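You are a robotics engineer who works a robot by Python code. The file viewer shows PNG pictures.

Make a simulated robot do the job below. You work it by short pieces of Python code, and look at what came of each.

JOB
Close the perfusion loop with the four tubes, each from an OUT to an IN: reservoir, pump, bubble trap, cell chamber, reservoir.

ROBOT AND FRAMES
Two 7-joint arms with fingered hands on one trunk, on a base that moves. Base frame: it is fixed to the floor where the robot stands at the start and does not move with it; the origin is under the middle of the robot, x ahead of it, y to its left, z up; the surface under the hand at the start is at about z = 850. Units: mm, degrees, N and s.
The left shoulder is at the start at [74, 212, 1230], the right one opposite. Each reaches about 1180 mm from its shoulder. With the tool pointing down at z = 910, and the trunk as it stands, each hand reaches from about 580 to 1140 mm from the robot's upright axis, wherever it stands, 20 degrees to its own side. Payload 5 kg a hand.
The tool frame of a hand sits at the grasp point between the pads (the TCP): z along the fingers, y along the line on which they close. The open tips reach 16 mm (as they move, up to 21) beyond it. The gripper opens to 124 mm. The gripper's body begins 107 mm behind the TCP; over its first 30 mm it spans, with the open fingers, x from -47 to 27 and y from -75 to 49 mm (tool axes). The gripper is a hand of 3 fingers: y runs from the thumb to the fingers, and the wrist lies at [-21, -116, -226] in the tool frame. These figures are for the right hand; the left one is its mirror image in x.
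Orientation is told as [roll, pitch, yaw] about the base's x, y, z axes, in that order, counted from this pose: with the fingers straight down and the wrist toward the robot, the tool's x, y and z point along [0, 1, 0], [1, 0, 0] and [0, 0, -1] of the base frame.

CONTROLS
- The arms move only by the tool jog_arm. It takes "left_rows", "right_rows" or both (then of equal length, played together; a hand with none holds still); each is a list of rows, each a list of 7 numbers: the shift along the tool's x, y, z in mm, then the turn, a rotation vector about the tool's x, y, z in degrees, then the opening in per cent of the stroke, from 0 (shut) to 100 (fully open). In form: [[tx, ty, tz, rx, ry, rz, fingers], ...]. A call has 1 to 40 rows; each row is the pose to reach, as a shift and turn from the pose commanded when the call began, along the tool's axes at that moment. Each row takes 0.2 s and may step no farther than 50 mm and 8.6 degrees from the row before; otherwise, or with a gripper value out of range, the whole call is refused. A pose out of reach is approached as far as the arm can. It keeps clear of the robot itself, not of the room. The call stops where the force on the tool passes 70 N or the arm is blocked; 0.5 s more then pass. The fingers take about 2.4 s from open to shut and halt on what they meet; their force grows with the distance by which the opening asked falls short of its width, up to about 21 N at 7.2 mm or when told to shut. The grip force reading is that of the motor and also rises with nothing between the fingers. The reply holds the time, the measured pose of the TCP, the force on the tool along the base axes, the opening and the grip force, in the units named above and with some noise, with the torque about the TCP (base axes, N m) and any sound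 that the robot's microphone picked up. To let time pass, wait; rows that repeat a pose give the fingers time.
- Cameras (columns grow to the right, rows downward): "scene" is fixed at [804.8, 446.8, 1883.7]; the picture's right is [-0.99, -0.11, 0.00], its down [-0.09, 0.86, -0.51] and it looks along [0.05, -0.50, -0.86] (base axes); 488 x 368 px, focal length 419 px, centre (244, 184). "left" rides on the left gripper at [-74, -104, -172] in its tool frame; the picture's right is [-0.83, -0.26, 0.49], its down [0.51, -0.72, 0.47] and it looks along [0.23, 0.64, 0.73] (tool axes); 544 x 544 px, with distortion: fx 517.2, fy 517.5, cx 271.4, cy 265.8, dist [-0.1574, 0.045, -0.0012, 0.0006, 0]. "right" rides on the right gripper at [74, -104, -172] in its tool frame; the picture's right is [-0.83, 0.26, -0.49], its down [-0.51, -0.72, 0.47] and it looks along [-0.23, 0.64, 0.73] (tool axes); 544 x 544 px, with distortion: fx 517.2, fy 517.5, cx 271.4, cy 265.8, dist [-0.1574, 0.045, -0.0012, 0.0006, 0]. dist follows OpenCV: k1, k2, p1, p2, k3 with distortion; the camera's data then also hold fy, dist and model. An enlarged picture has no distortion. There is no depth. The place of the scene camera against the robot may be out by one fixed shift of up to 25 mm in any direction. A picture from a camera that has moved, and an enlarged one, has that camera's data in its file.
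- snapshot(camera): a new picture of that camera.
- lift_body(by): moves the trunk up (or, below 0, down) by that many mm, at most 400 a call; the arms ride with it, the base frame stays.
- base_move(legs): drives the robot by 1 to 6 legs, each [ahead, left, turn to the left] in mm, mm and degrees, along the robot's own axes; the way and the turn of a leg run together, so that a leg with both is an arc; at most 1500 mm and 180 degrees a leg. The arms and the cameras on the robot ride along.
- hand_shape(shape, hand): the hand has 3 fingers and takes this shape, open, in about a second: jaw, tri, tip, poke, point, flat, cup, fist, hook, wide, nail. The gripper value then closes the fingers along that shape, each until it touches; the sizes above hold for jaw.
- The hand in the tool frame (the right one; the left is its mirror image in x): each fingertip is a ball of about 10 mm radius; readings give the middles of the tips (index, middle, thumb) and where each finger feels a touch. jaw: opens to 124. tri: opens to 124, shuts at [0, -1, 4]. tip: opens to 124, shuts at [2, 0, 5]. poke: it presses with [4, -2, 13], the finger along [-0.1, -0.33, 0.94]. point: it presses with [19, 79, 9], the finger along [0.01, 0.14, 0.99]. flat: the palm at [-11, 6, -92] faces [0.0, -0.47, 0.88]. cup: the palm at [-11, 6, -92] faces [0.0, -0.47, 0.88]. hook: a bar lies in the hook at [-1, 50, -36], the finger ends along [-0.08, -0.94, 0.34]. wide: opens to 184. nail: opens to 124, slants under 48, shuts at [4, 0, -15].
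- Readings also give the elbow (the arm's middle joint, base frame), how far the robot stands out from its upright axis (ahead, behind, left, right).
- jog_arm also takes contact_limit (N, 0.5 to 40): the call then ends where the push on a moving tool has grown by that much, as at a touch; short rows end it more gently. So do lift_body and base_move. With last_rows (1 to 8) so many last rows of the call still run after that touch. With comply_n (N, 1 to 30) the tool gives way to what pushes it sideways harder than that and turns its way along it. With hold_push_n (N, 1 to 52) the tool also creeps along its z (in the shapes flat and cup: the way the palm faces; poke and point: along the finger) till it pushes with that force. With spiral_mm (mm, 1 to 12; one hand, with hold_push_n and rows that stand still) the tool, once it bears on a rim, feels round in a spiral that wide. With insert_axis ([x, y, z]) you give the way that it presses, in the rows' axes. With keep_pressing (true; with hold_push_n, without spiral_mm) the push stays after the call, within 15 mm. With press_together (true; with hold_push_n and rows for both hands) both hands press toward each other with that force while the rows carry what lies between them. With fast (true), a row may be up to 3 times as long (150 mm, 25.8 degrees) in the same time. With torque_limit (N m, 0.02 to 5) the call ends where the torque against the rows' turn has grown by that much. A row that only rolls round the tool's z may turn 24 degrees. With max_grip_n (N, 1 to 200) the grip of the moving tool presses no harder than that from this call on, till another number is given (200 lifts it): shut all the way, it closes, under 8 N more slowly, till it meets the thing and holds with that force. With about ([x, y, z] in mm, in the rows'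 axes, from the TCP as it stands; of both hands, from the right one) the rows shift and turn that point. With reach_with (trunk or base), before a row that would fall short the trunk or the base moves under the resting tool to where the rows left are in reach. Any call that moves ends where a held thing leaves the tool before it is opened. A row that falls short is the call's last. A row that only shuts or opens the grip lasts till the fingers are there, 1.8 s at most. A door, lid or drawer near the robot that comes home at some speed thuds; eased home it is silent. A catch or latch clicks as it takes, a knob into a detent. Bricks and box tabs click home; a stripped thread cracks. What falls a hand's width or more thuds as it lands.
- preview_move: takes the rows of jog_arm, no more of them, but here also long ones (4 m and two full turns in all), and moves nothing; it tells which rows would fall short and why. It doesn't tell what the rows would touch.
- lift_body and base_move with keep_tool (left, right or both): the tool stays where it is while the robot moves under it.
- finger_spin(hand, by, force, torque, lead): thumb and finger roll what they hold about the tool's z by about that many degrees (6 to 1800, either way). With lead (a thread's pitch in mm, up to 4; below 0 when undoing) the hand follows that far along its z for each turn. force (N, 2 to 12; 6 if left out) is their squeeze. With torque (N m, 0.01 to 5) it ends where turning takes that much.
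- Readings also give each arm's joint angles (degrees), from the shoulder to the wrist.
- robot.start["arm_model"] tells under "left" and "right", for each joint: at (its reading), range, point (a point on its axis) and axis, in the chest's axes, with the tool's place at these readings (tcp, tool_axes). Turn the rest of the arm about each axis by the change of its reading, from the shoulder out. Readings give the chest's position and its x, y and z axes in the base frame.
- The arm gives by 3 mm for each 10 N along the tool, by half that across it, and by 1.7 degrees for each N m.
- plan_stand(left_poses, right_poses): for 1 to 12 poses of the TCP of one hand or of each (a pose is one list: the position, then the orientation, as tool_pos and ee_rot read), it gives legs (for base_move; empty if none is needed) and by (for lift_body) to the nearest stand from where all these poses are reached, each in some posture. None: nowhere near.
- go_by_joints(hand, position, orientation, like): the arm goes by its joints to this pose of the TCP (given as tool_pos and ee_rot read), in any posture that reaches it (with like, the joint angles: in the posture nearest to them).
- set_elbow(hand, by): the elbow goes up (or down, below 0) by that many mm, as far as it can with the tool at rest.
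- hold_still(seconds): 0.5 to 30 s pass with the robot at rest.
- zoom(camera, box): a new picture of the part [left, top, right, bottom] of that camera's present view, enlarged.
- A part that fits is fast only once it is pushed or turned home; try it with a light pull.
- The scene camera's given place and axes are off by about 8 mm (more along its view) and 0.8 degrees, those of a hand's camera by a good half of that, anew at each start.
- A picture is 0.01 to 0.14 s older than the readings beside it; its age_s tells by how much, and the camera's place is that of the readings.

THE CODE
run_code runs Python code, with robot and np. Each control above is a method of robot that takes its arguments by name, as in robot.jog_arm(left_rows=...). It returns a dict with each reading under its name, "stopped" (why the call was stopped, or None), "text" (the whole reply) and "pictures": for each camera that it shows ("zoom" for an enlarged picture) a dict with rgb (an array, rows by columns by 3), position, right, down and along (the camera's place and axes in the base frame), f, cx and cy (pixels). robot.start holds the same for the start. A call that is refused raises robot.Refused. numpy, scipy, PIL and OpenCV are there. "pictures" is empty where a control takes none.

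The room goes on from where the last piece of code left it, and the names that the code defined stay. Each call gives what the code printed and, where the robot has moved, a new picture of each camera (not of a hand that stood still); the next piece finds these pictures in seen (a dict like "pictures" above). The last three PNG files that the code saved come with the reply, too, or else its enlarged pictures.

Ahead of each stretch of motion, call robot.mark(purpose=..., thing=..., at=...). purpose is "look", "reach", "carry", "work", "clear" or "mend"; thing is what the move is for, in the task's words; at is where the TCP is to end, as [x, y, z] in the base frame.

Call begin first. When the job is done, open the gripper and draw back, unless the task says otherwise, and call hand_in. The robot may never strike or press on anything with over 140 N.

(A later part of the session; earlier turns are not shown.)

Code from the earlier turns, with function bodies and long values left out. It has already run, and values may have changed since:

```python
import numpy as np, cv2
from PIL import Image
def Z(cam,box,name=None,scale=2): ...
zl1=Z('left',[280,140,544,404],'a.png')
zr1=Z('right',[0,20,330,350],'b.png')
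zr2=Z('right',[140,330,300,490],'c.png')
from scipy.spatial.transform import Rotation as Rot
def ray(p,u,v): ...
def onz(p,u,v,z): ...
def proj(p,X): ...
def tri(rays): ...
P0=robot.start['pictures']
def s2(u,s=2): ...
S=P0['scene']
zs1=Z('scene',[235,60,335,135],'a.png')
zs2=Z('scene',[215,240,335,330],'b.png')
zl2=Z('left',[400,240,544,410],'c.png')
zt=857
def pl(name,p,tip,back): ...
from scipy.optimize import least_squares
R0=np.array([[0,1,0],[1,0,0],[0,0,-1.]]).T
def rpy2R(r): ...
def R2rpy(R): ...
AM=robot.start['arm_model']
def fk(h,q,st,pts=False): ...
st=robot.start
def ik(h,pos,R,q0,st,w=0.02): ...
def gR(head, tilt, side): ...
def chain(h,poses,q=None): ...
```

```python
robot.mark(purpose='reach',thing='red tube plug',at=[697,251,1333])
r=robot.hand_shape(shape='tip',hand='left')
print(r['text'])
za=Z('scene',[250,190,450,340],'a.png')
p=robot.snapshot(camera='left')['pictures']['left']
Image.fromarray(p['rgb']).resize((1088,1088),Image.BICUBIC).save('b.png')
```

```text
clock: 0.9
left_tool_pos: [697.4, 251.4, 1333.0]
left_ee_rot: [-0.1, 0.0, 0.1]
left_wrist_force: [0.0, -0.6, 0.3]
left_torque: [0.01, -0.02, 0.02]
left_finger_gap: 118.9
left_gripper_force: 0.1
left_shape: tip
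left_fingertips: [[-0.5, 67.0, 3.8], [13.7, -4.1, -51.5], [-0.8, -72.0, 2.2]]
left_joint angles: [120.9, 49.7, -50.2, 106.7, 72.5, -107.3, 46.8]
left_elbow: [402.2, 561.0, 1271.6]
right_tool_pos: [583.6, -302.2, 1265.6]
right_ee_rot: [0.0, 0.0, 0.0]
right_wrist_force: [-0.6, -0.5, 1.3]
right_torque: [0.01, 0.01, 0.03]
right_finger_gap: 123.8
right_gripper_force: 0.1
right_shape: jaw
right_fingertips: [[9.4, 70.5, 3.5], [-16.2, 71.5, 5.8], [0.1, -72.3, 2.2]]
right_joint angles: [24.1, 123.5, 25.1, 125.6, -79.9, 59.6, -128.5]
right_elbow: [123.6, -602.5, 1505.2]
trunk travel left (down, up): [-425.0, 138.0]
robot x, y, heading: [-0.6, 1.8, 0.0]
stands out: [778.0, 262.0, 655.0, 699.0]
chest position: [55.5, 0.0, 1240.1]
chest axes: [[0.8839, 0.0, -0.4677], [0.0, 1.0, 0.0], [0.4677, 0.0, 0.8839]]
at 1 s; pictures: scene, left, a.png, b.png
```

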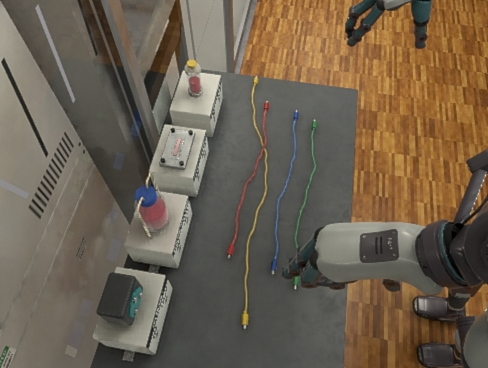

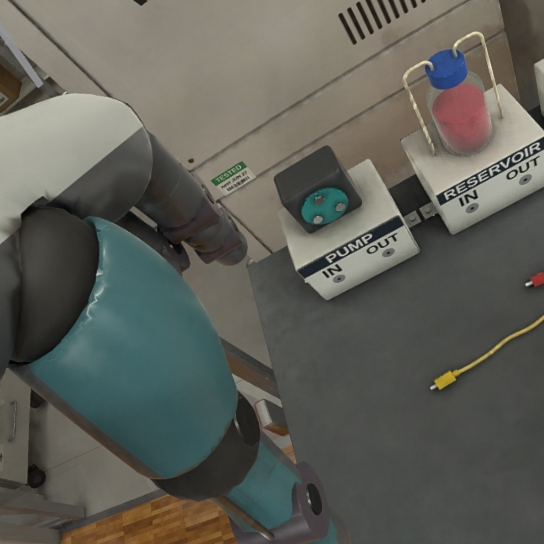

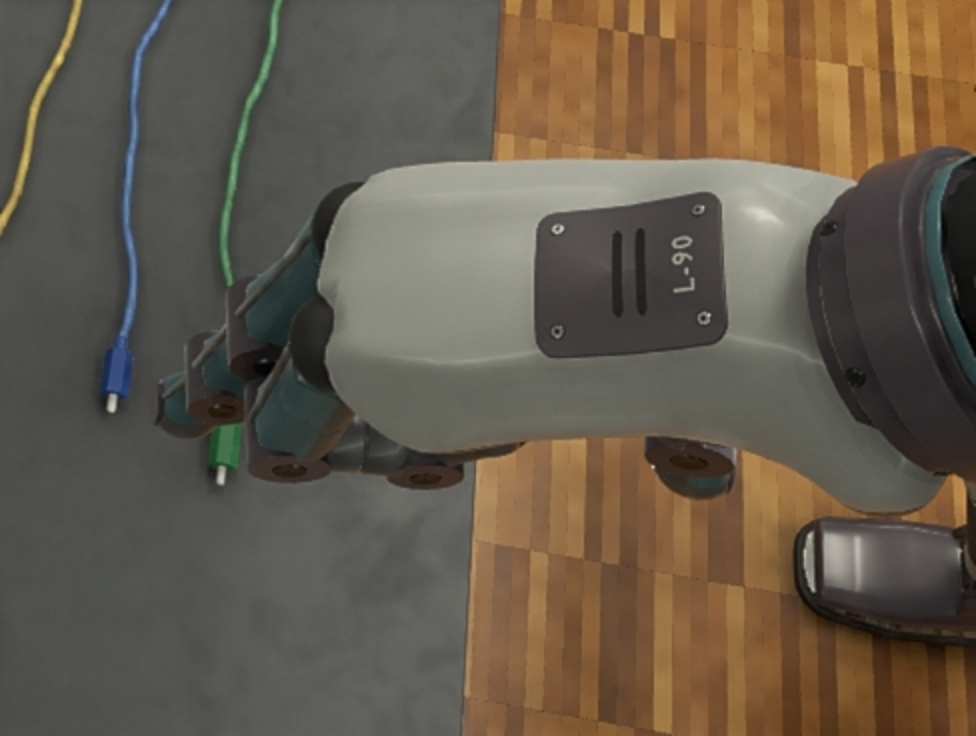

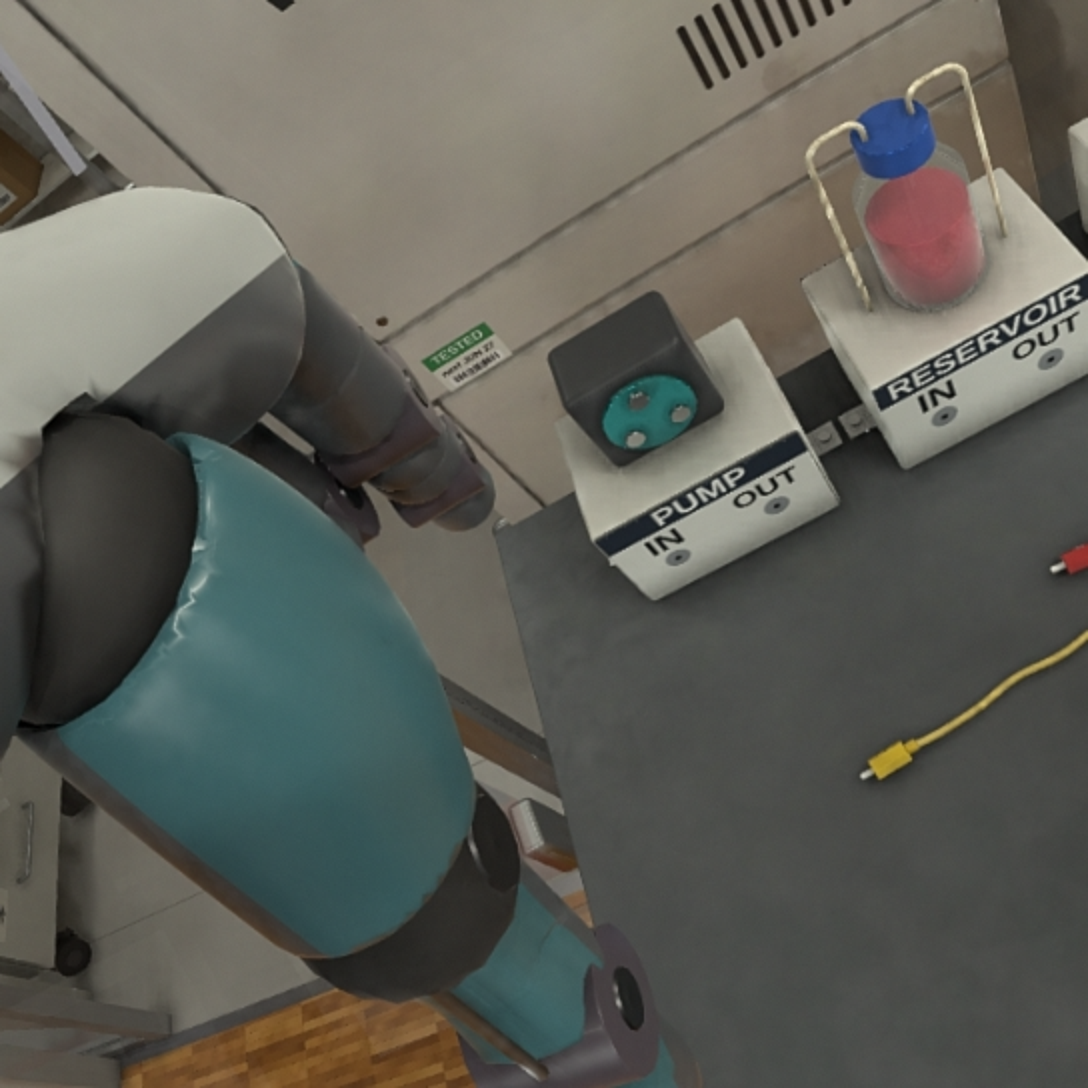

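```python
import time
ST=r
OBS=[]  # (cam, pose dict, id, xn, yn, weight)
def snap(cam): return robot.snapshot(camera=cam)['pictures'][cam]
def zoom_at(cam,u,v,k=6):
    W,H=(488,368) if cam=='scene' else (544,544)
    w,h=W/k,H/k
    l=min(max(u-w/2,0),W-w); t=min(max(v-h/2,0),H-h)
    return robot.zoom(camera=cam,box=[int(round(l)),int(round(t)),int(round(l))+int(round(w)),int(round(t))+int(round(h))])['pictures']['zoom']
def pose_of(p): return {k:np.array(p[k],float) for k in ('position','right','down','along')}
def addobs(cam,z,id,u,v,w=1.):
    o,d=ray(z,u,v); OBS.append((cam,pose_of(z),id,d@z['right']/(d@z['along']),d@z['down']/(d@z['along']),w))
def conv(p,u,v,z):
    o,d=ray(p,u,v); return proj(z,o+500*d)
def find_port(z,u,v,rad=40):
    g=cv2.GaussianBlur(z['rgb'].astype(np.float32).mean(2),(0,0),1.5)
    H,W=g.shape; yy,xx=np.mgrid[:H,:W]
    m=(xx-u)**2+(yy-v)**2<rad**2
    i=np.argmin(np.where(m,g,1e9)); y0,x0=divmod(i,W)
    loc=(xx-x0)**2+(yy-y0)**2<(rad*0.6)**2
    ring=np.percentile(g[loc],60); th=(ring+g[y0,x0])/2
    n,lab=cv2.connectedComponents((g<th).astype(np.uint8)); mm=lab==lab[y0,x0]
    return xx[mm].mean(),yy[mm].mean(),mm.sum()
def sheet(ims,name,cols=3,size=None):
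    ims=[cv2.resize(i,size,interpolation=cv2.INTER_CUBIC) if size else i for i in ims]
    h=max(i.shape[0] for i in ims);w=max(i.shape[1] for i in ims);rows=(len(ims)+cols-1)//cols
    S=np.zeros((rows*h,cols*w,3),np.uint8)
    for k,i in enumerate(ims): S[k//cols*h:k//cols*h+i.shape[0],k%cols*w:k%cols*w+i.shape[1]]=i
    Image.fromarray(S).save(name)
def mark(im,u,v,c=(255,0,255),s=6):
    im=np.ascontiguousarray(im).copy(); cv2.drawMarker(im,(int(round(u)),int(round(v))),c,cv2.MARKER_CROSS,2*s,1); return im
ims=[]
pL=snap('left'); pR=snap('right')
for cam,p,id,u,v in [('left',pL,'pumpIN',339,278),('left',pL,'pumpOUT',388,252),('left',pL,'resIN',472,208),('left',pL,'resOUT',525,179),
    ('right',pR,'resOUT',46,100),('right',pR,'cellIN',123,152),('right',pR,'cellOUT',171,184),('right',pR,'bubIN',245,234),('right',pR,'bubOUT',290,265)]:
    z=zoom_at(cam,u,v); a,b=conv(p,u,v,z); a,b,n=find_port(z,a,b,22); print(id,round(a,1),round(b,1),n,z['f'])
    addobs(cam,z,id,a,b); ims.append(mark(z['rgb'],a,b,s=3))
sheet(ims,'a.png')
```

```text
pumpIN 267.6 272.7 158 3055.0
pumpOUT 267.8 274.1 168 3007.8
resIN 264.2 274.8 174 2835.4
resOUT 422.8 274.7 178 2750.3
resOUT 274.7 277.8 175 2661.0
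cellIN 272.8 276.6 191 2885.3
cellOUT 266.9 275.3 192 2990.5
bubIN 270.6 277.8 184 3073.1
bubOUT 265.4 271.1 173 3082.2
at 1 s; pictures: a.png
```

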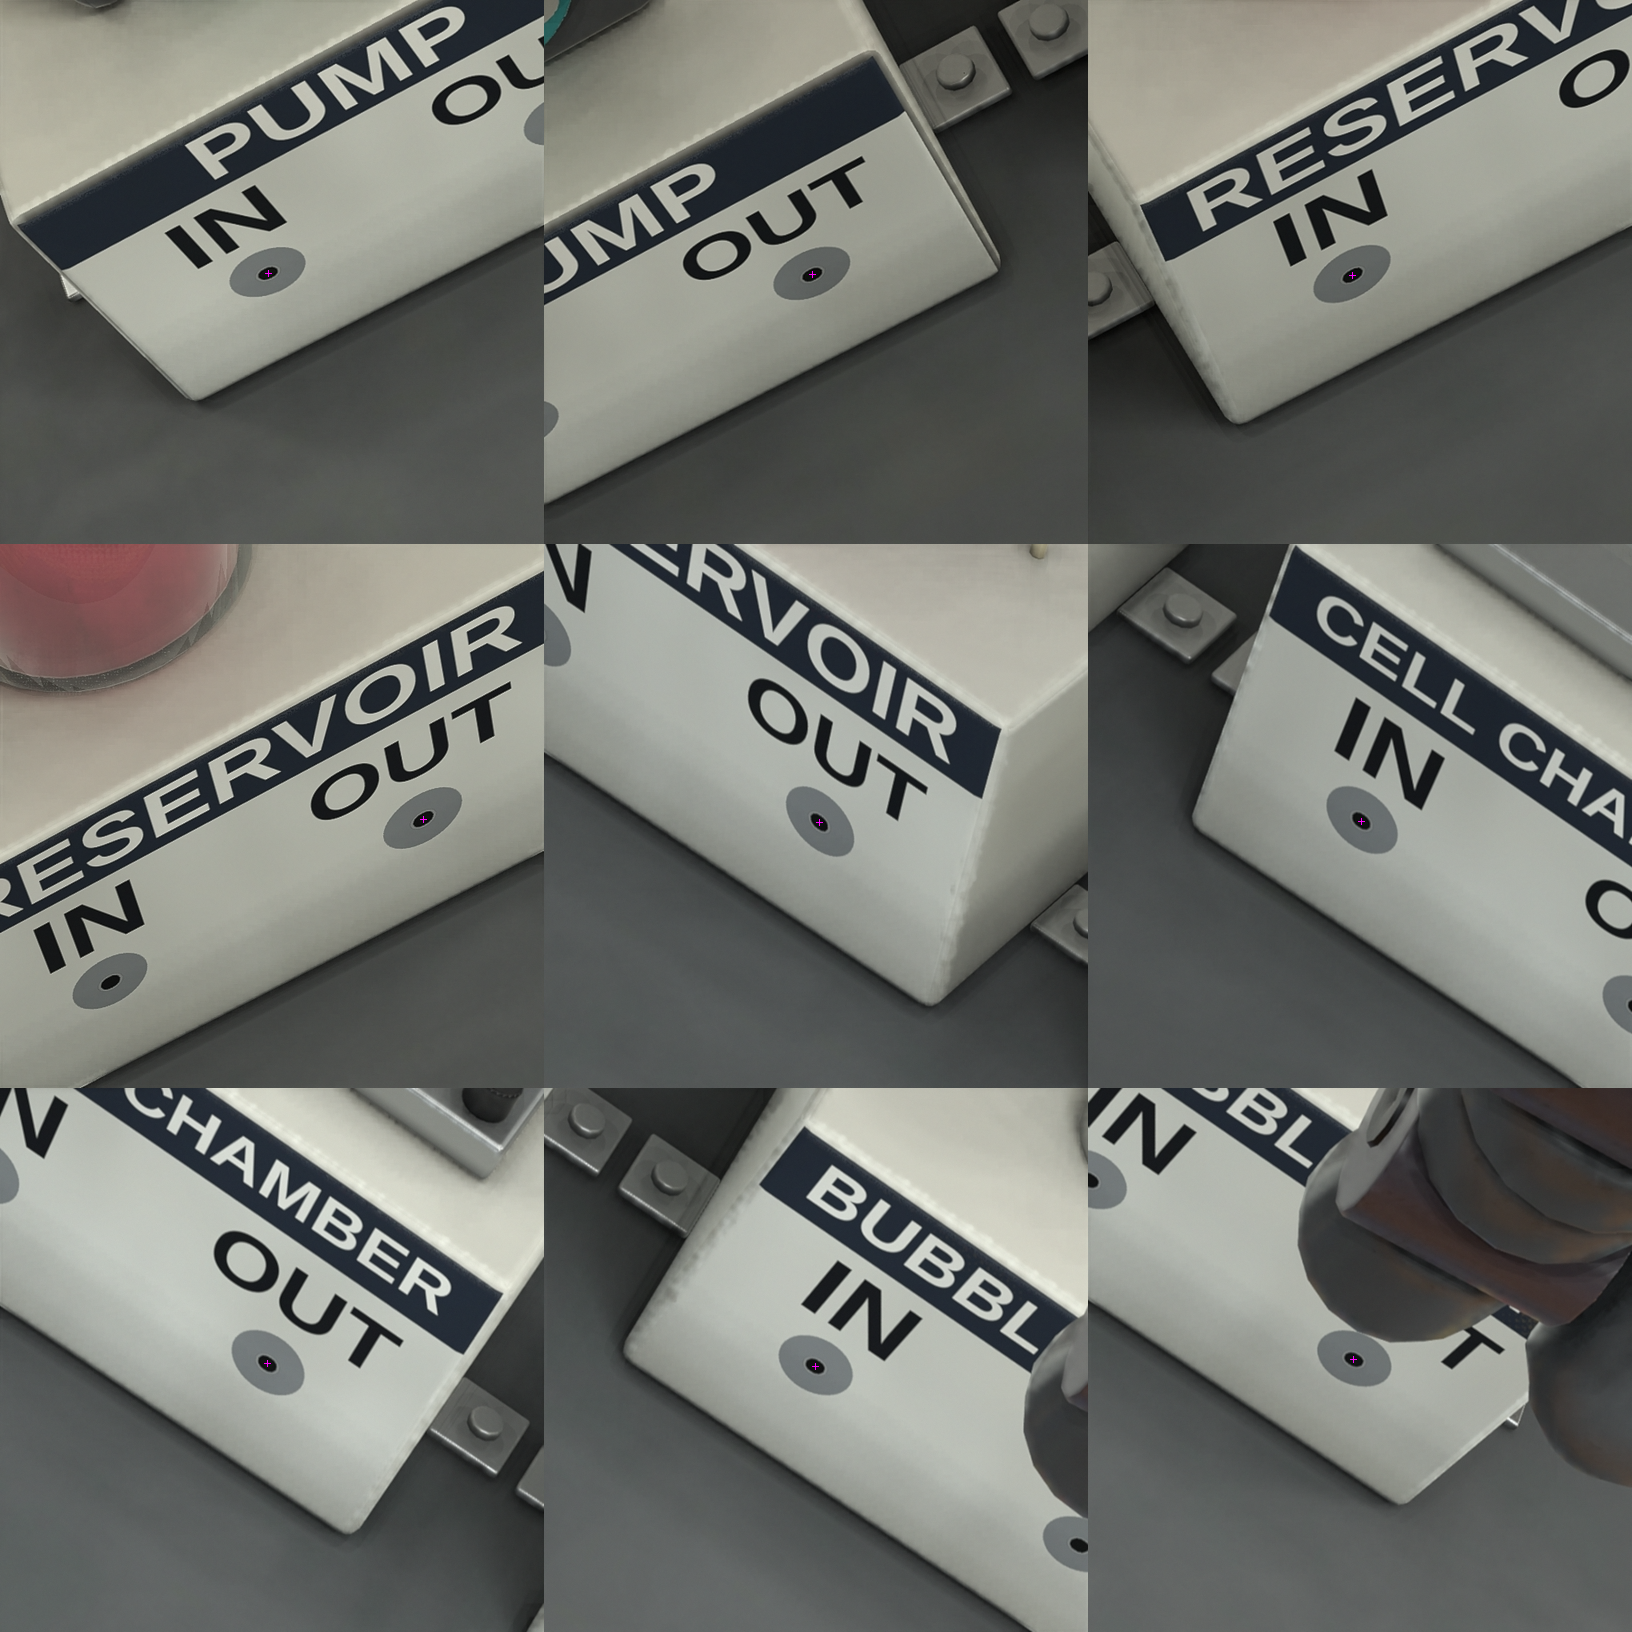

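```python
pS=snap('scene')
rough={'yL':(825,222),'rL':(882,52),'bL':(768,82),'gL':(710,114),'yR':(872,-552),'rR':(828,-448),'bR':(733,-420),'gR':(675,-388)}
ZS={}
ims=[]
for k,(x,y) in rough.items():
    u,v=proj(pS,[x,y,857]); z=zoom_at('scene',u,v); ZS[k]=z
    a,b=proj(z,[x,y,857]); a=int(a);b=int(b)
    ims.append(cv2.resize(z['rgb'][b-60:b+60,a-60:a+60],(480,480),interpolation=cv2.INTER_CUBIC)); print(k,a-60,b-60)
sheet(ims,'a.png',4)
ims=[];ZP={}
for k,(u,v) in {'pump':(160,315),'res':(181,230),'cell':(199,168),'bub':(216,105)}.items():
    z=zoom_at('scene',u,v); ZP[k]=z; ims.append(cv2.resize(z['rgb'],None,fx=2,fy=2,interpolation=cv2.INTER_CUBIC))
sheet(ims,'b.png',2)
ims=[];ZH={}
for k,cam,u,v in [('yL','left',445,381),('rL','left',535,281),('rR','right',262,359),('bR','right',224,412),('gR','right',184,443)]:
    z=zoom_at(cam,u,v); ZH[k]=z; ims.append(z['rgb'])
sheet(ims,'c.png',3)
```

```text
yL 184 122
rL 183 126
bL 184 123
gL 185 127
yR 184 123
rR 183 123
bR 185 125
gR 187 122
at 1 s; pictures: a.png, b.png, c.png
```

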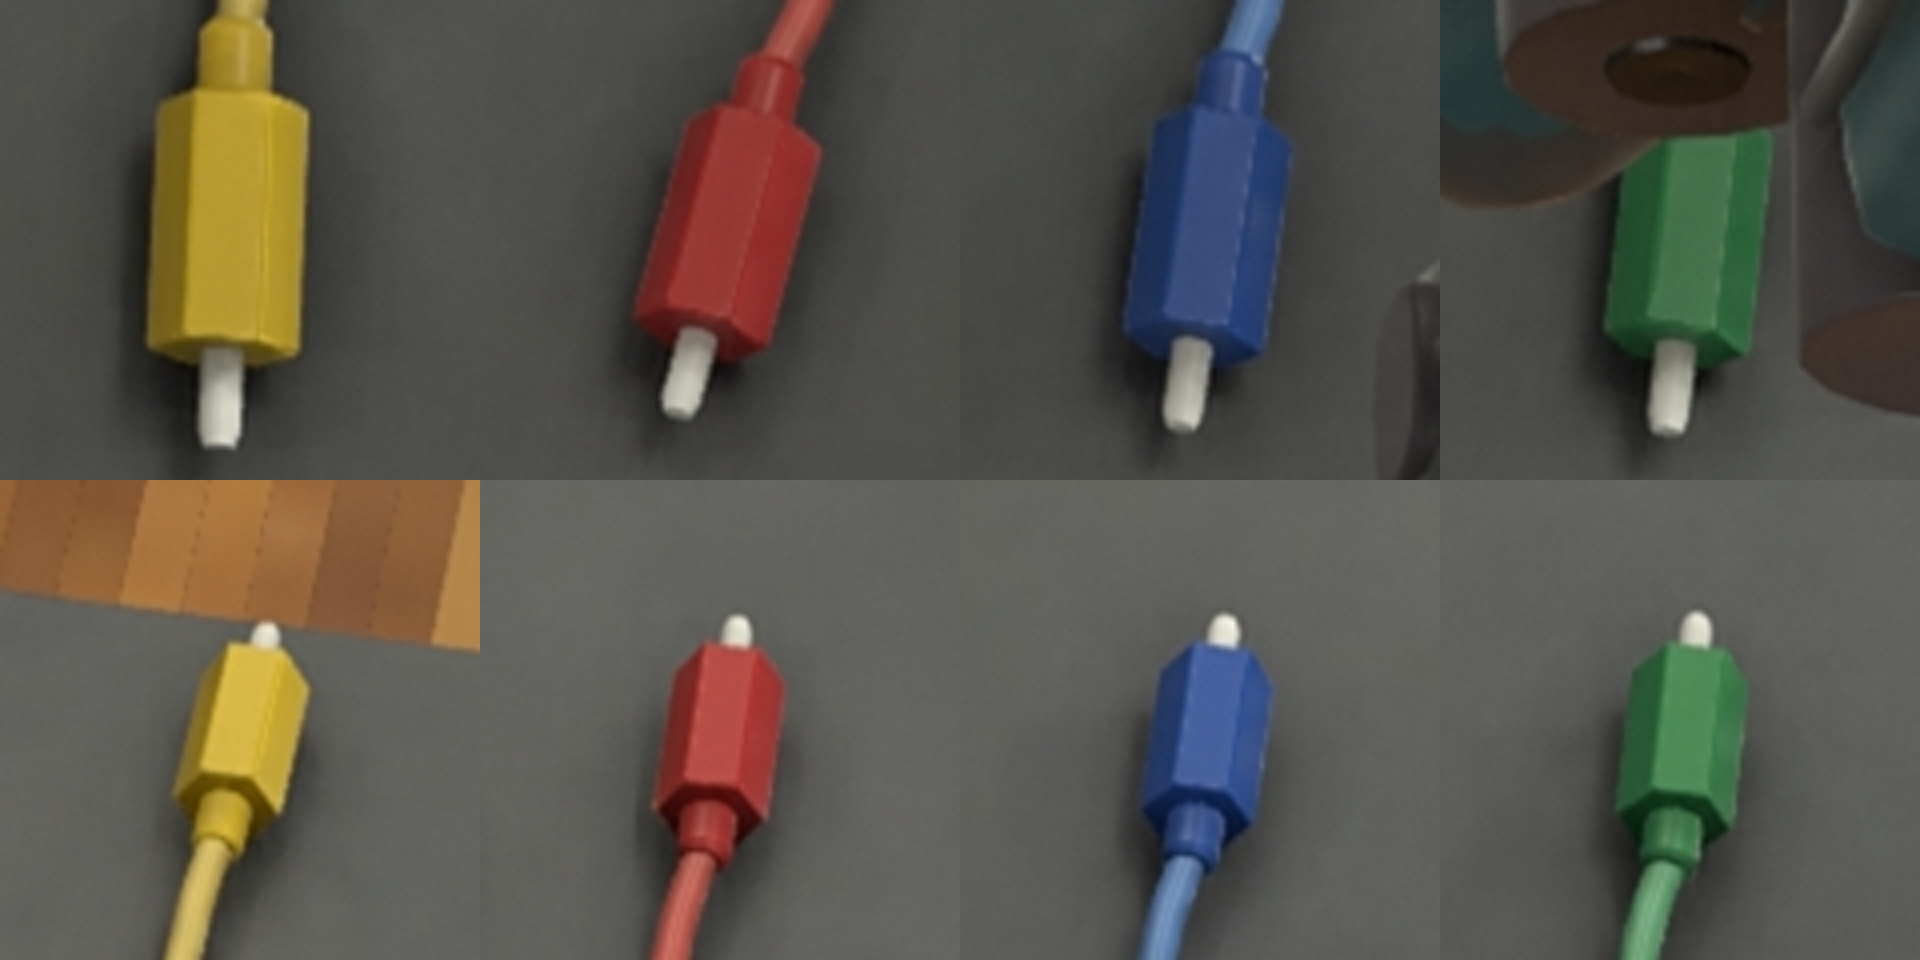

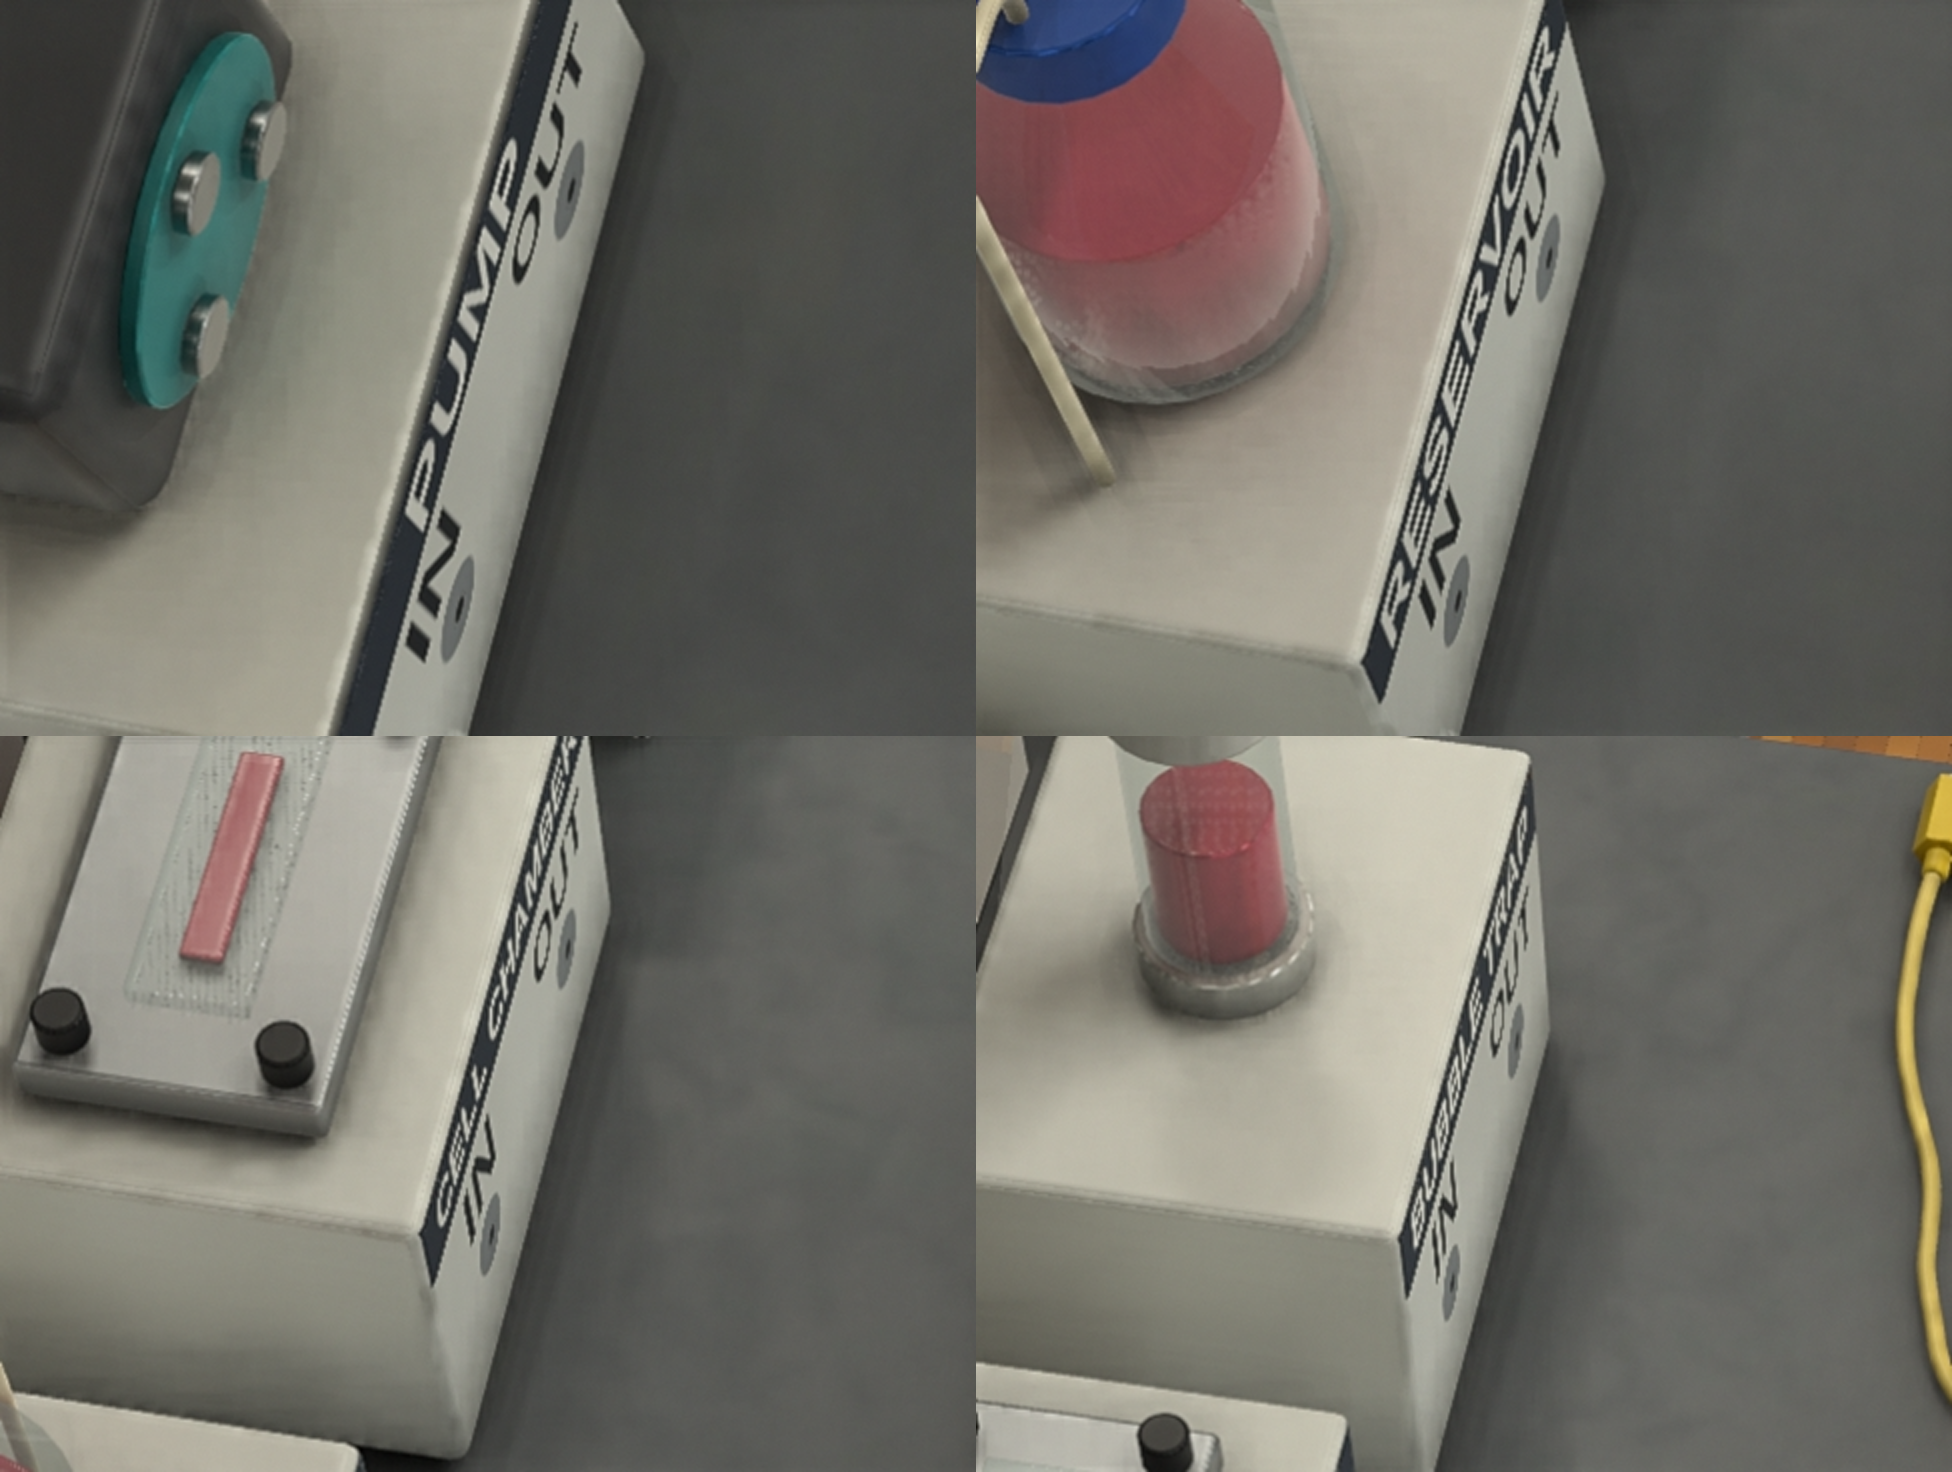

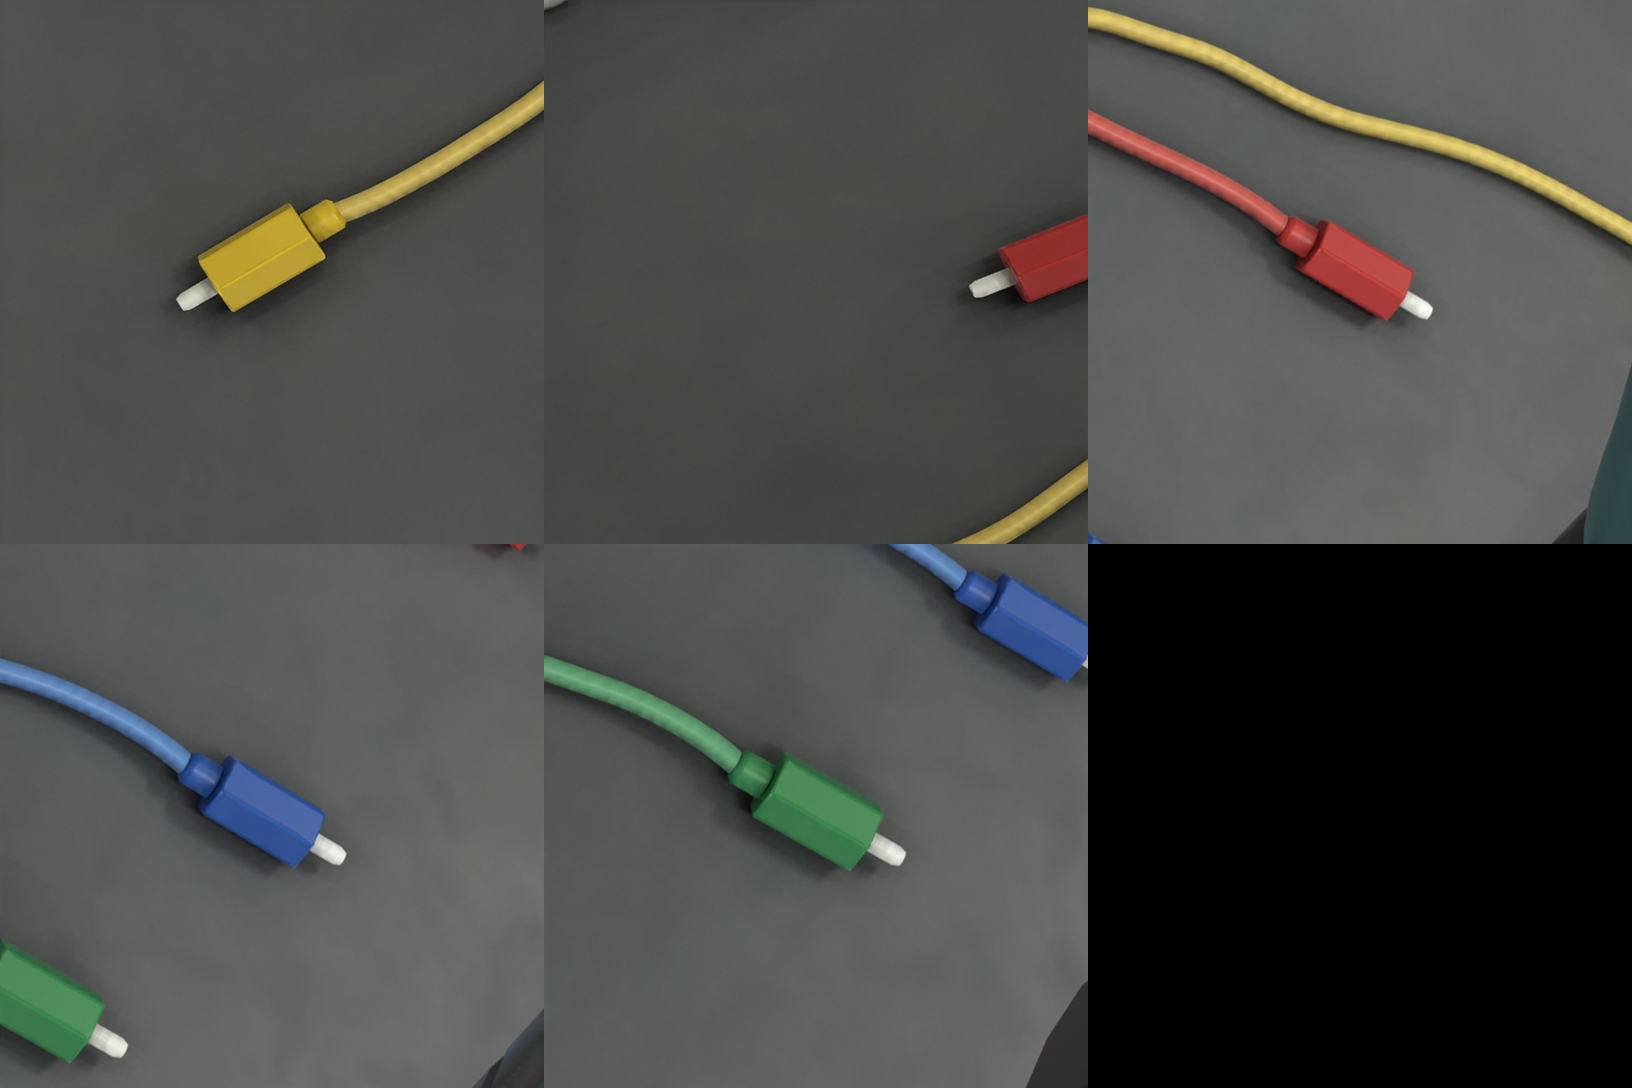

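```python
for k,(o,i) in {'pump':((571,188),(459,610)),'res':((574,259),(482,600)),'cell':((568,213),(491,498)),'bub':((541,307),(476,546))}.items():
    addobs('scene',ZP[k],k+'OUT',s2(o[0]),s2(o[1])); addobs('scene',ZP[k],k+'IN',s2(i[0]),s2(i[1]))
off={'yL':(184,122),'rL':(183,126),'bL':(184,123),'gL':(185,127),'yR':(184,123),'rR':(183,123),'bR':(185,125),'gR':(187,122)}
for k,(u,v) in {'yL':(220,444),'rL':(199,413),'bL':(222,428),'gL':(227,431),'yR':(266,148),'rR':(258,142),'bR':(265,141),'gR':(257,138)}.items():
    addobs('scene',ZS[k],'tip_'+k,off[k][0]+s2(u,4),off[k][1]+s2(v,4),0.6)
for k,cam,u,v in [('yL','left',180.5,303.5),('rL','left',428,291),('rR','right',341,313),('bR','right',342.5,314),('gR','right',358.5,314)]:
    addobs(cam,ZH[k],'tip_'+k,u,v,0.6)
CAMS=['scene','left','right']; CAL={c:np.zeros(6) for c in CAMS}
PORTS=['pumpIN','pumpOUT','resIN','resOUT','cellIN','cellOUT','bubIN','bubOUT']
def campose(cam,p,c=None):
    c=CAL[cam] if c is None else c
    M=np.array([p['right'],p['down'],p['along']]).T
    U,_,Vt=np.linalg.svd(M); M=U@Vt
    return np.array(p['position'])+M@c[:3], M@Rot.from_rotvec(np.radians(c[3:])).as_matrix()
def fix(cam,p):
    o,M=campose(cam,p); q=dict(p); q.update(position=o,right=M[:,0],down=M[:,1],along=M[:,2]); return q
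PT={}
def BA(verbose=True):
    ids=sorted({o[2] for o in OBS})
    for i in ids:
        if i not in PT:
            rs=[]
            for cam,p,id,x,y,w in OBS:
                if id==i:
                    o,M=campose(cam,p); d=M@[x,y,1]; rs.append((o,d/np.linalg.norm(d)))
            if i.startswith('tip_'): o,d=rs[0]; PT[i]=o+d*(857-o[2])/d[2]
            else: PT[i]=tri(rs)[0]
    idx={i:k for k,i in enumerate(ids)}
    pre=[campose(o[0],o[1],np.zeros(6)) for o in OBS]
    Op=np.array([a for a,b in pre]); Mp=np.array([b for a,b in pre])
    ci=np.array([CAMS.index(o[0]) for o in OBS]); pi=np.array([idx[o[2]] for o in OBS]); xy=np.array([o[3:5] for o in OBS]); ww=np.array([o[5] for o in OBS])
    sig=np.array([[15]*3+[0.8]*3,[3.5]*3+[0.45]*3,[3.5]*3+[0.45]*3])
    def parts(v):
        C=v[:18].reshape(3,6); X=v[18:].reshape(-1,3)
        Y=np.einsum('nji,nj->ni',Mp,X[pi]-Op)-C[ci,:3]
        Y=np.einsum('nji,nj->ni',Rot.from_rotvec(np.radians(C[:,3:])).as_matrix()[ci],Y)
        e=(Y[:,:2]/Y[:,2:]-xy)*Y[:,2:]
        s=np.where(ci==0,0.3,np.hypot(0.15,Y[:,2]*0.0006))
        return C,X,e,s
    def f(v):
        C,X,e,s=parts(v)
        res=[(e*(ww/s)[:,None]).ravel(),(C/sig).ravel()]
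        Pp=X[[idx[i] for i in PORTS]]
        res.append((Pp[:,2]-Pp[:,2].mean())/0.1)
        A=np.c_[np.ones(8),Pp[:,1]]; res.append((Pp[:,0]-A@np.linalg.lstsq(A,Pp[:,0],rcond=None)[0])/0.2)
        T=X[[idx[i] for i in ids if i.startswith('tip_')]]
        res.append((T[:,2]-T[:,2].mean())/0.3); res.append([(T[:,2].mean()-TIPZ[0])/TIPZ[1]])
        return np.concatenate(res)
    v0=np.r_[np.concatenate([CAL[c] for c in CAMS]),np.concatenate([PT[i] for i in ids])]
    s=least_squares(f,v0,loss='soft_l1',f_scale=2.)
    C,X,e,sg=parts(s.x)
    sd=np.sqrt(np.diag(np.linalg.pinv(s.jac.T@s.jac)))
    for k,c in enumerate(CAMS): CAL[c]=C[k].copy()
    for i in ids: PT[i]=X[idx[i]].copy()
    if verbose:
        for k,c in enumerate(CAMS): print(c,np.round(C[k],2).tolist(),'sd',np.round(sd[6*k:6*k+6],2).tolist(),'rms mm',round(float(np.sqrt((e[ci==k]**2).mean())),2))
        for i in PORTS+[j for j in ids if j not in PORTS]: print(i,PT[i],sd[18+3*idx[i]:21+3*idx[i]])
        for n in np.argsort(-np.linalg.norm(e,axis=1))[:5]: print('  worst',n,OBS[n][0],OBS[n][2],np.round(e[n],2).tolist())
TIPZ=[857.3,5]
BA()
print([round(float(np.linalg.norm(PT[a]-PT[b])),1) for a,b in zip(PORTS,PORTS[1:])])
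```

```text
scene [0.33, -8.15, -2.78, -0.33, -0.49, -0.11] sd [7.47, 6.91, 6.74, 0.28, 0.37, 0.32] rms mm 0.07
left [1.01, 2.26, 2.36, -0.48, 0.06, 0.41] sd [3.28, 3.42, 2.93, 0.39, 0.32, 0.26] rms mm 0.12
right [1.89, -1.31, -1.67, 0.38, 0.0, 0.33] sd [3.41, 3.31, 3.03, 0.35, 0.27, 0.25] rms mm 0.09
pumpIN [1028.7  283.2  891.8] [6.3 4.8 4.4]
pumpOUT [1023.7  202.8  891.8] [6.2 4.5 4.4]
resIN [1015.6   73.1  891.8] [6.  4.3 4.4]
resOUT [1010.6   -6.8  891.8] [5.9 4.3 4.4]
cellIN [1002.6 -136.9  891.8] [5.8 4.4 4.4]
cellOUT [ 997.6 -217.   891.8] [5.8 4.5 4.4]
bubIN [ 989.6 -347.2  891.8] [5.9 5.  4.4]
bubOUT [ 984.6 -426.8  891.8] [5.9 5.3 4.4]
tip_bL [776.8 101.8 857.5] [4.9 4.  4.6]
tip_bR [ 742.6 -436.7  857.5] [5.  5.  4.6]
tip_gL [718.6 133.4 857.5] [4.7 4.  4.6]
tip_gR [ 685.  -405.1  857.5] [4.7 4.7 4.6]
tip_rL [893.2  71.6 857.5] [5.4 4.1 4.6]
tip_rR [ 839.  -464.8  857.5] [5.4 5.3 4.6]
tip_yL [832.6 241.6 857.5] [5.3 4.3 4.6]
tip_yR [ 882.9 -568.8  857.5] [5.9 6.1 4.6]
  worst 1 left pumpOUT [0.31, -0.12]
  worst 27 right tip_rR [0.18, 0.16]
  worst 11 scene resOUT [-0.12, -0.16]
  worst 8 right bubOUT [-0.19, 0.01]
  worst 9 scene pumpOUT [0.03, 0.15]
[80.6, 130.0, 80.0, 130.3, 80.2, 130.4, 79.8]
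at 1 s; pictures: none, as the robot has not moved
```

```python
def cur(h,s=None):
    s=ST if s is None else s
    return np.array(s[h+'_tool_pos'],float),rpy2R(s[h+'_ee_rot'])
def row(p0,R0_,p,R,g):
    return list(map(float,np.r_[R0_.T@(np.array(p)-p0),np.degrees(Rot.from_matrix(R0_.T@R).as_rotvec()),g]))
from scipy.spatial.transform import Slerp
from scipy.interpolate import CubicSpline,PchipInterpolator
def path(p0,R0_,g0,wps,step=40,astep=7.,ease=True,nmin=2):
    # wps: list of (pos,R,g); smooth path through them
    P=np.array([p0]+[w[0] for w in wps],float); Rs=Rot.from_matrix([R0_]+[w[1] for w in wps]); G=np.array([g0]+[w[2] for w in wps],float)
    c=[max(np.linalg.norm(P[i+1]-P[i])/step,np.degrees((Rs[i+1]*Rs[i].inv()).magnitude())/astep,1e-3) for i in range(len(wps))]
    s=np.r_[0,np.cumsum(c)]; f=PchipInterpolator(s,P) if len(wps)>1 else (lambda t:P[0]+(P[1]-P[0])*t/s[-1]); sl=Slerp(s,Rs)
    n=max(nmin,int(np.ceil(s[-1]))+(2 if ease else 0))
    while True:
        v=np.ones(n)
        if ease and n>=4: v[0]=v[-1]=0.35; v[1]=v[-2]=0.75
        t=np.minimum(np.cumsum(v)/v.sum()*s[-1],s[-1])
        out=[(f(x),sl(x).as_matrix(),float(np.interp(x,s,G))) for x in t]
        pp=np.array([p0]+[o[0] for o in out])
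        if np.linalg.norm(np.diff(pp,axis=0),axis=1).max()<49: return out
        n+=1
GRIP={'left':100.,'right':100.}
def rows_for(h,wps,base=None,**kw):
    p0,R=cur(h) if base is None else base
    return [row(p0,R,*o) for o in path(p0,R,GRIP[h],wps,**kw)]
def brief(r,hs=('left','right')):
    print('t',r['clock'],'stopped:',r['stopped'])
    for h in hs:
        print(h,r[h+'_tool_pos'],r[h+'_ee_rot'],'F',r[h+'_wrist_force'],'T',r[h+'_torque'],'gap',r[h+'_finger_gap'],'gf',r[h+'_gripper_force'])
        print('   tips',r[h+'_fingertips'],'q',r[h+'_joint angles'],'elbow',r[h+'_elbow'])
    known=('clock','trunk','robot x','stands','chest')
    for l in r['text'].split('\n'):
        if not l.startswith(known) and not any(l.startswith(h+'_'+k) for h in ('left','right') for k in ('tool_pos','ee_rot','wrist_force','torque','finger_gap','gripper_force','shape','fingertips','joint angles','elbow')): print('  >',l)
def jog(h,rows,quiet=False,**kw):
    global ST
    r=robot.jog_arm(**{h+'_rows':rows},**kw); ST=r; GRIP[h]=rows[-1][6]
    if not quiet: brief(r,(h,))
    return r
def hd(a): return np.array([np.cos(np.radians(a)),np.sin(np.radians(a)),0.])
TILT=35; HEAD=-3.55
Rp=gR(81.5,TILT,-1); pin=PT['tip_rL']-23*hd(81.5); pin[2]=860
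tcp=pin-Rp@[-1,0,6]
Ri=gR(HEAD,TILT,-1); pre=PT['pumpIN']-(23+25)*hd(HEAD)+[0,0,3.5]-Ri@[-1,0,6]
p0,R=cur('left')
rows=[row(p0,R,*w) for w in [(tcp+[0,0,70],Rp,28),(tcp,Rp,28),(tcp+[0,0,50],Rp,0),((tcp+pre)/2+[-20,0,40],gR(40,TILT,-1),0),(pre,Ri,0),(pre+35*hd(HEAD),Ri,0)]]
pv=robot.preview_move(left_rows=rows); print(pv['text'])
```

```text
every row is in reach
left fingertips at the last pose, as now bent (base frame): [[1011.0, 218.0, 896.0], [995.0, 290.0, 949.0], [1019.0, 356.0, 898.0]]
at 1 s; pictures: scene
```

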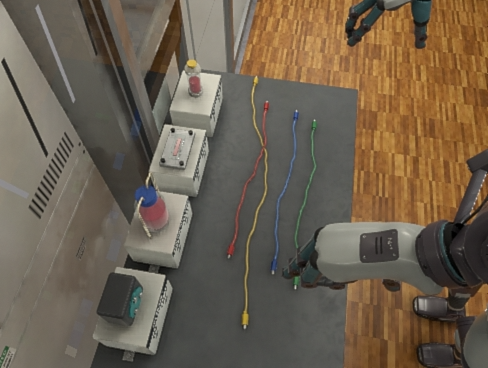

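```python
robot.mark(purpose='reach',thing='red tube, left plug',at=tcp.tolist())
p0,R=cur('left'); hov=tcp+[0,0,70]
sl=Slerp([0,1],Rot.from_matrix([R,Rp]))
mid=p0+(hov-p0)*0.6
r=jog('left',rows_for('left',[(mid,sl(0.6).as_matrix(),45)]))
p=snap('left'); pf=fix('left',p)
for k in PT: print(k,proj(pf,PT[k]))
```

```text
t 3.4 stopped: None
left [813.1, 128.7, 1092.9] [21.1, -0.8, -5.1] F [-0.7, 1.0, 0.3] T [-0.01, 0.02, -0.01] gap 57.8 gf 1.8
   tips [[0.4, 36.7, 4.9], [12.7, -4.4, -56.3], [-0.3, -39.8, 3.9]] q [114.8, 35.4, -76.3, 102.3, 47.3, -96.7, 47.1] elbow [483.5, 461.9, 1216.9]
  > left joints allow a turn about the tool's z of: [200.0, -130.0]
bubIN [1178.6 -635.6]
bubOUT [ 2886.1 -2372. ]
cellIN [597.3 -34.3]
cellOUT [ 693.6 -137.7]
pumpIN [266.7 320.5]
pumpOUT [314.8 269.6]
resIN [407.8 170.7]
resOUT [474.5  99.1]
tip_bL [583.4 426.9]
tip_bR [1849975.1 -903294.3]
tip_gL [601.6 535.3]
tip_gR [ 29700796.4 -11049347.1]
tip_rL [513.7 273.8]
tip_rR [ 79158.6 -52404.1]
tip_yL [400.3 468.8]
tip_yR [ 316300.2 -252140.7]
at 3 s; pictures: scene, left
```

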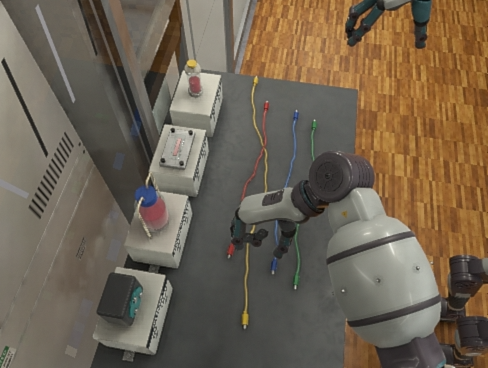

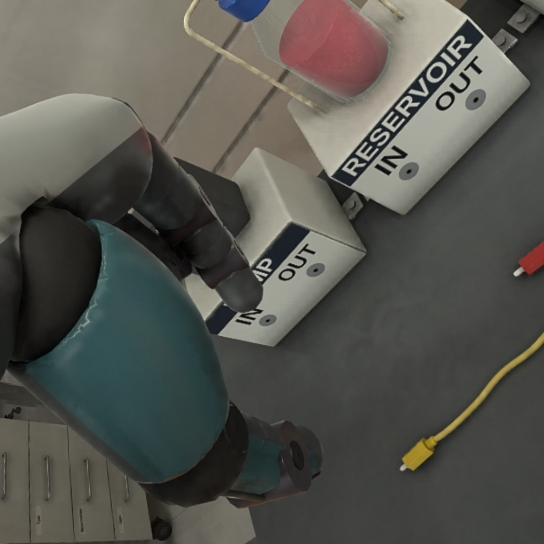

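```python
def obs_ports(cam,ids,k=6,rad=30,add=True):
    p=snap(cam); pf=fix(cam,p); ims=[]
    for id in ids:
        u,v=proj(pf,PT[id]); dist=np.linalg.norm(PT[id]-pf['position'])
        kk=min(k,dist/90)
        z=zoom_at(cam,u,v,kk); a0,b0=proj(fix(cam,z),PT[id]); sc=z['f']/dist
        a,b,n=find_port(z,a0,b0,7*sc); print(id,'off mm',round((a-a0)/sc,2),round((b-b0)/sc,2),'area mm2',round(n/sc/sc,1))
        if add: addobs(cam,z,id,a,b)
        ims.append(mark(z['rgb'],a,b,s=3))
    return ims
ims=obs_ports('left',['pumpIN','pumpOUT','resIN','resOUT'])
p=snap('left');pf=fix('left',p); ZM={}
for k in ('yL','rL'):
    u,v=proj(pf,PT['tip_'+k]+[0,-17,0]); ZM[k]=zoom_at('left',u,v); ims.append(ZM[k]['rgb'])
sheet(ims,'a.png')
```

```text
pumpIN off mm 1.02 0.08 area mm2 10.4
pumpOUT off mm 0.75 0.54 area mm2 11.2
resIN off mm 0.99 0.7 area mm2 13.8
resOUT off mm 1.17 0.7 area mm2 17.6
at 3 s; pictures: a.png
```

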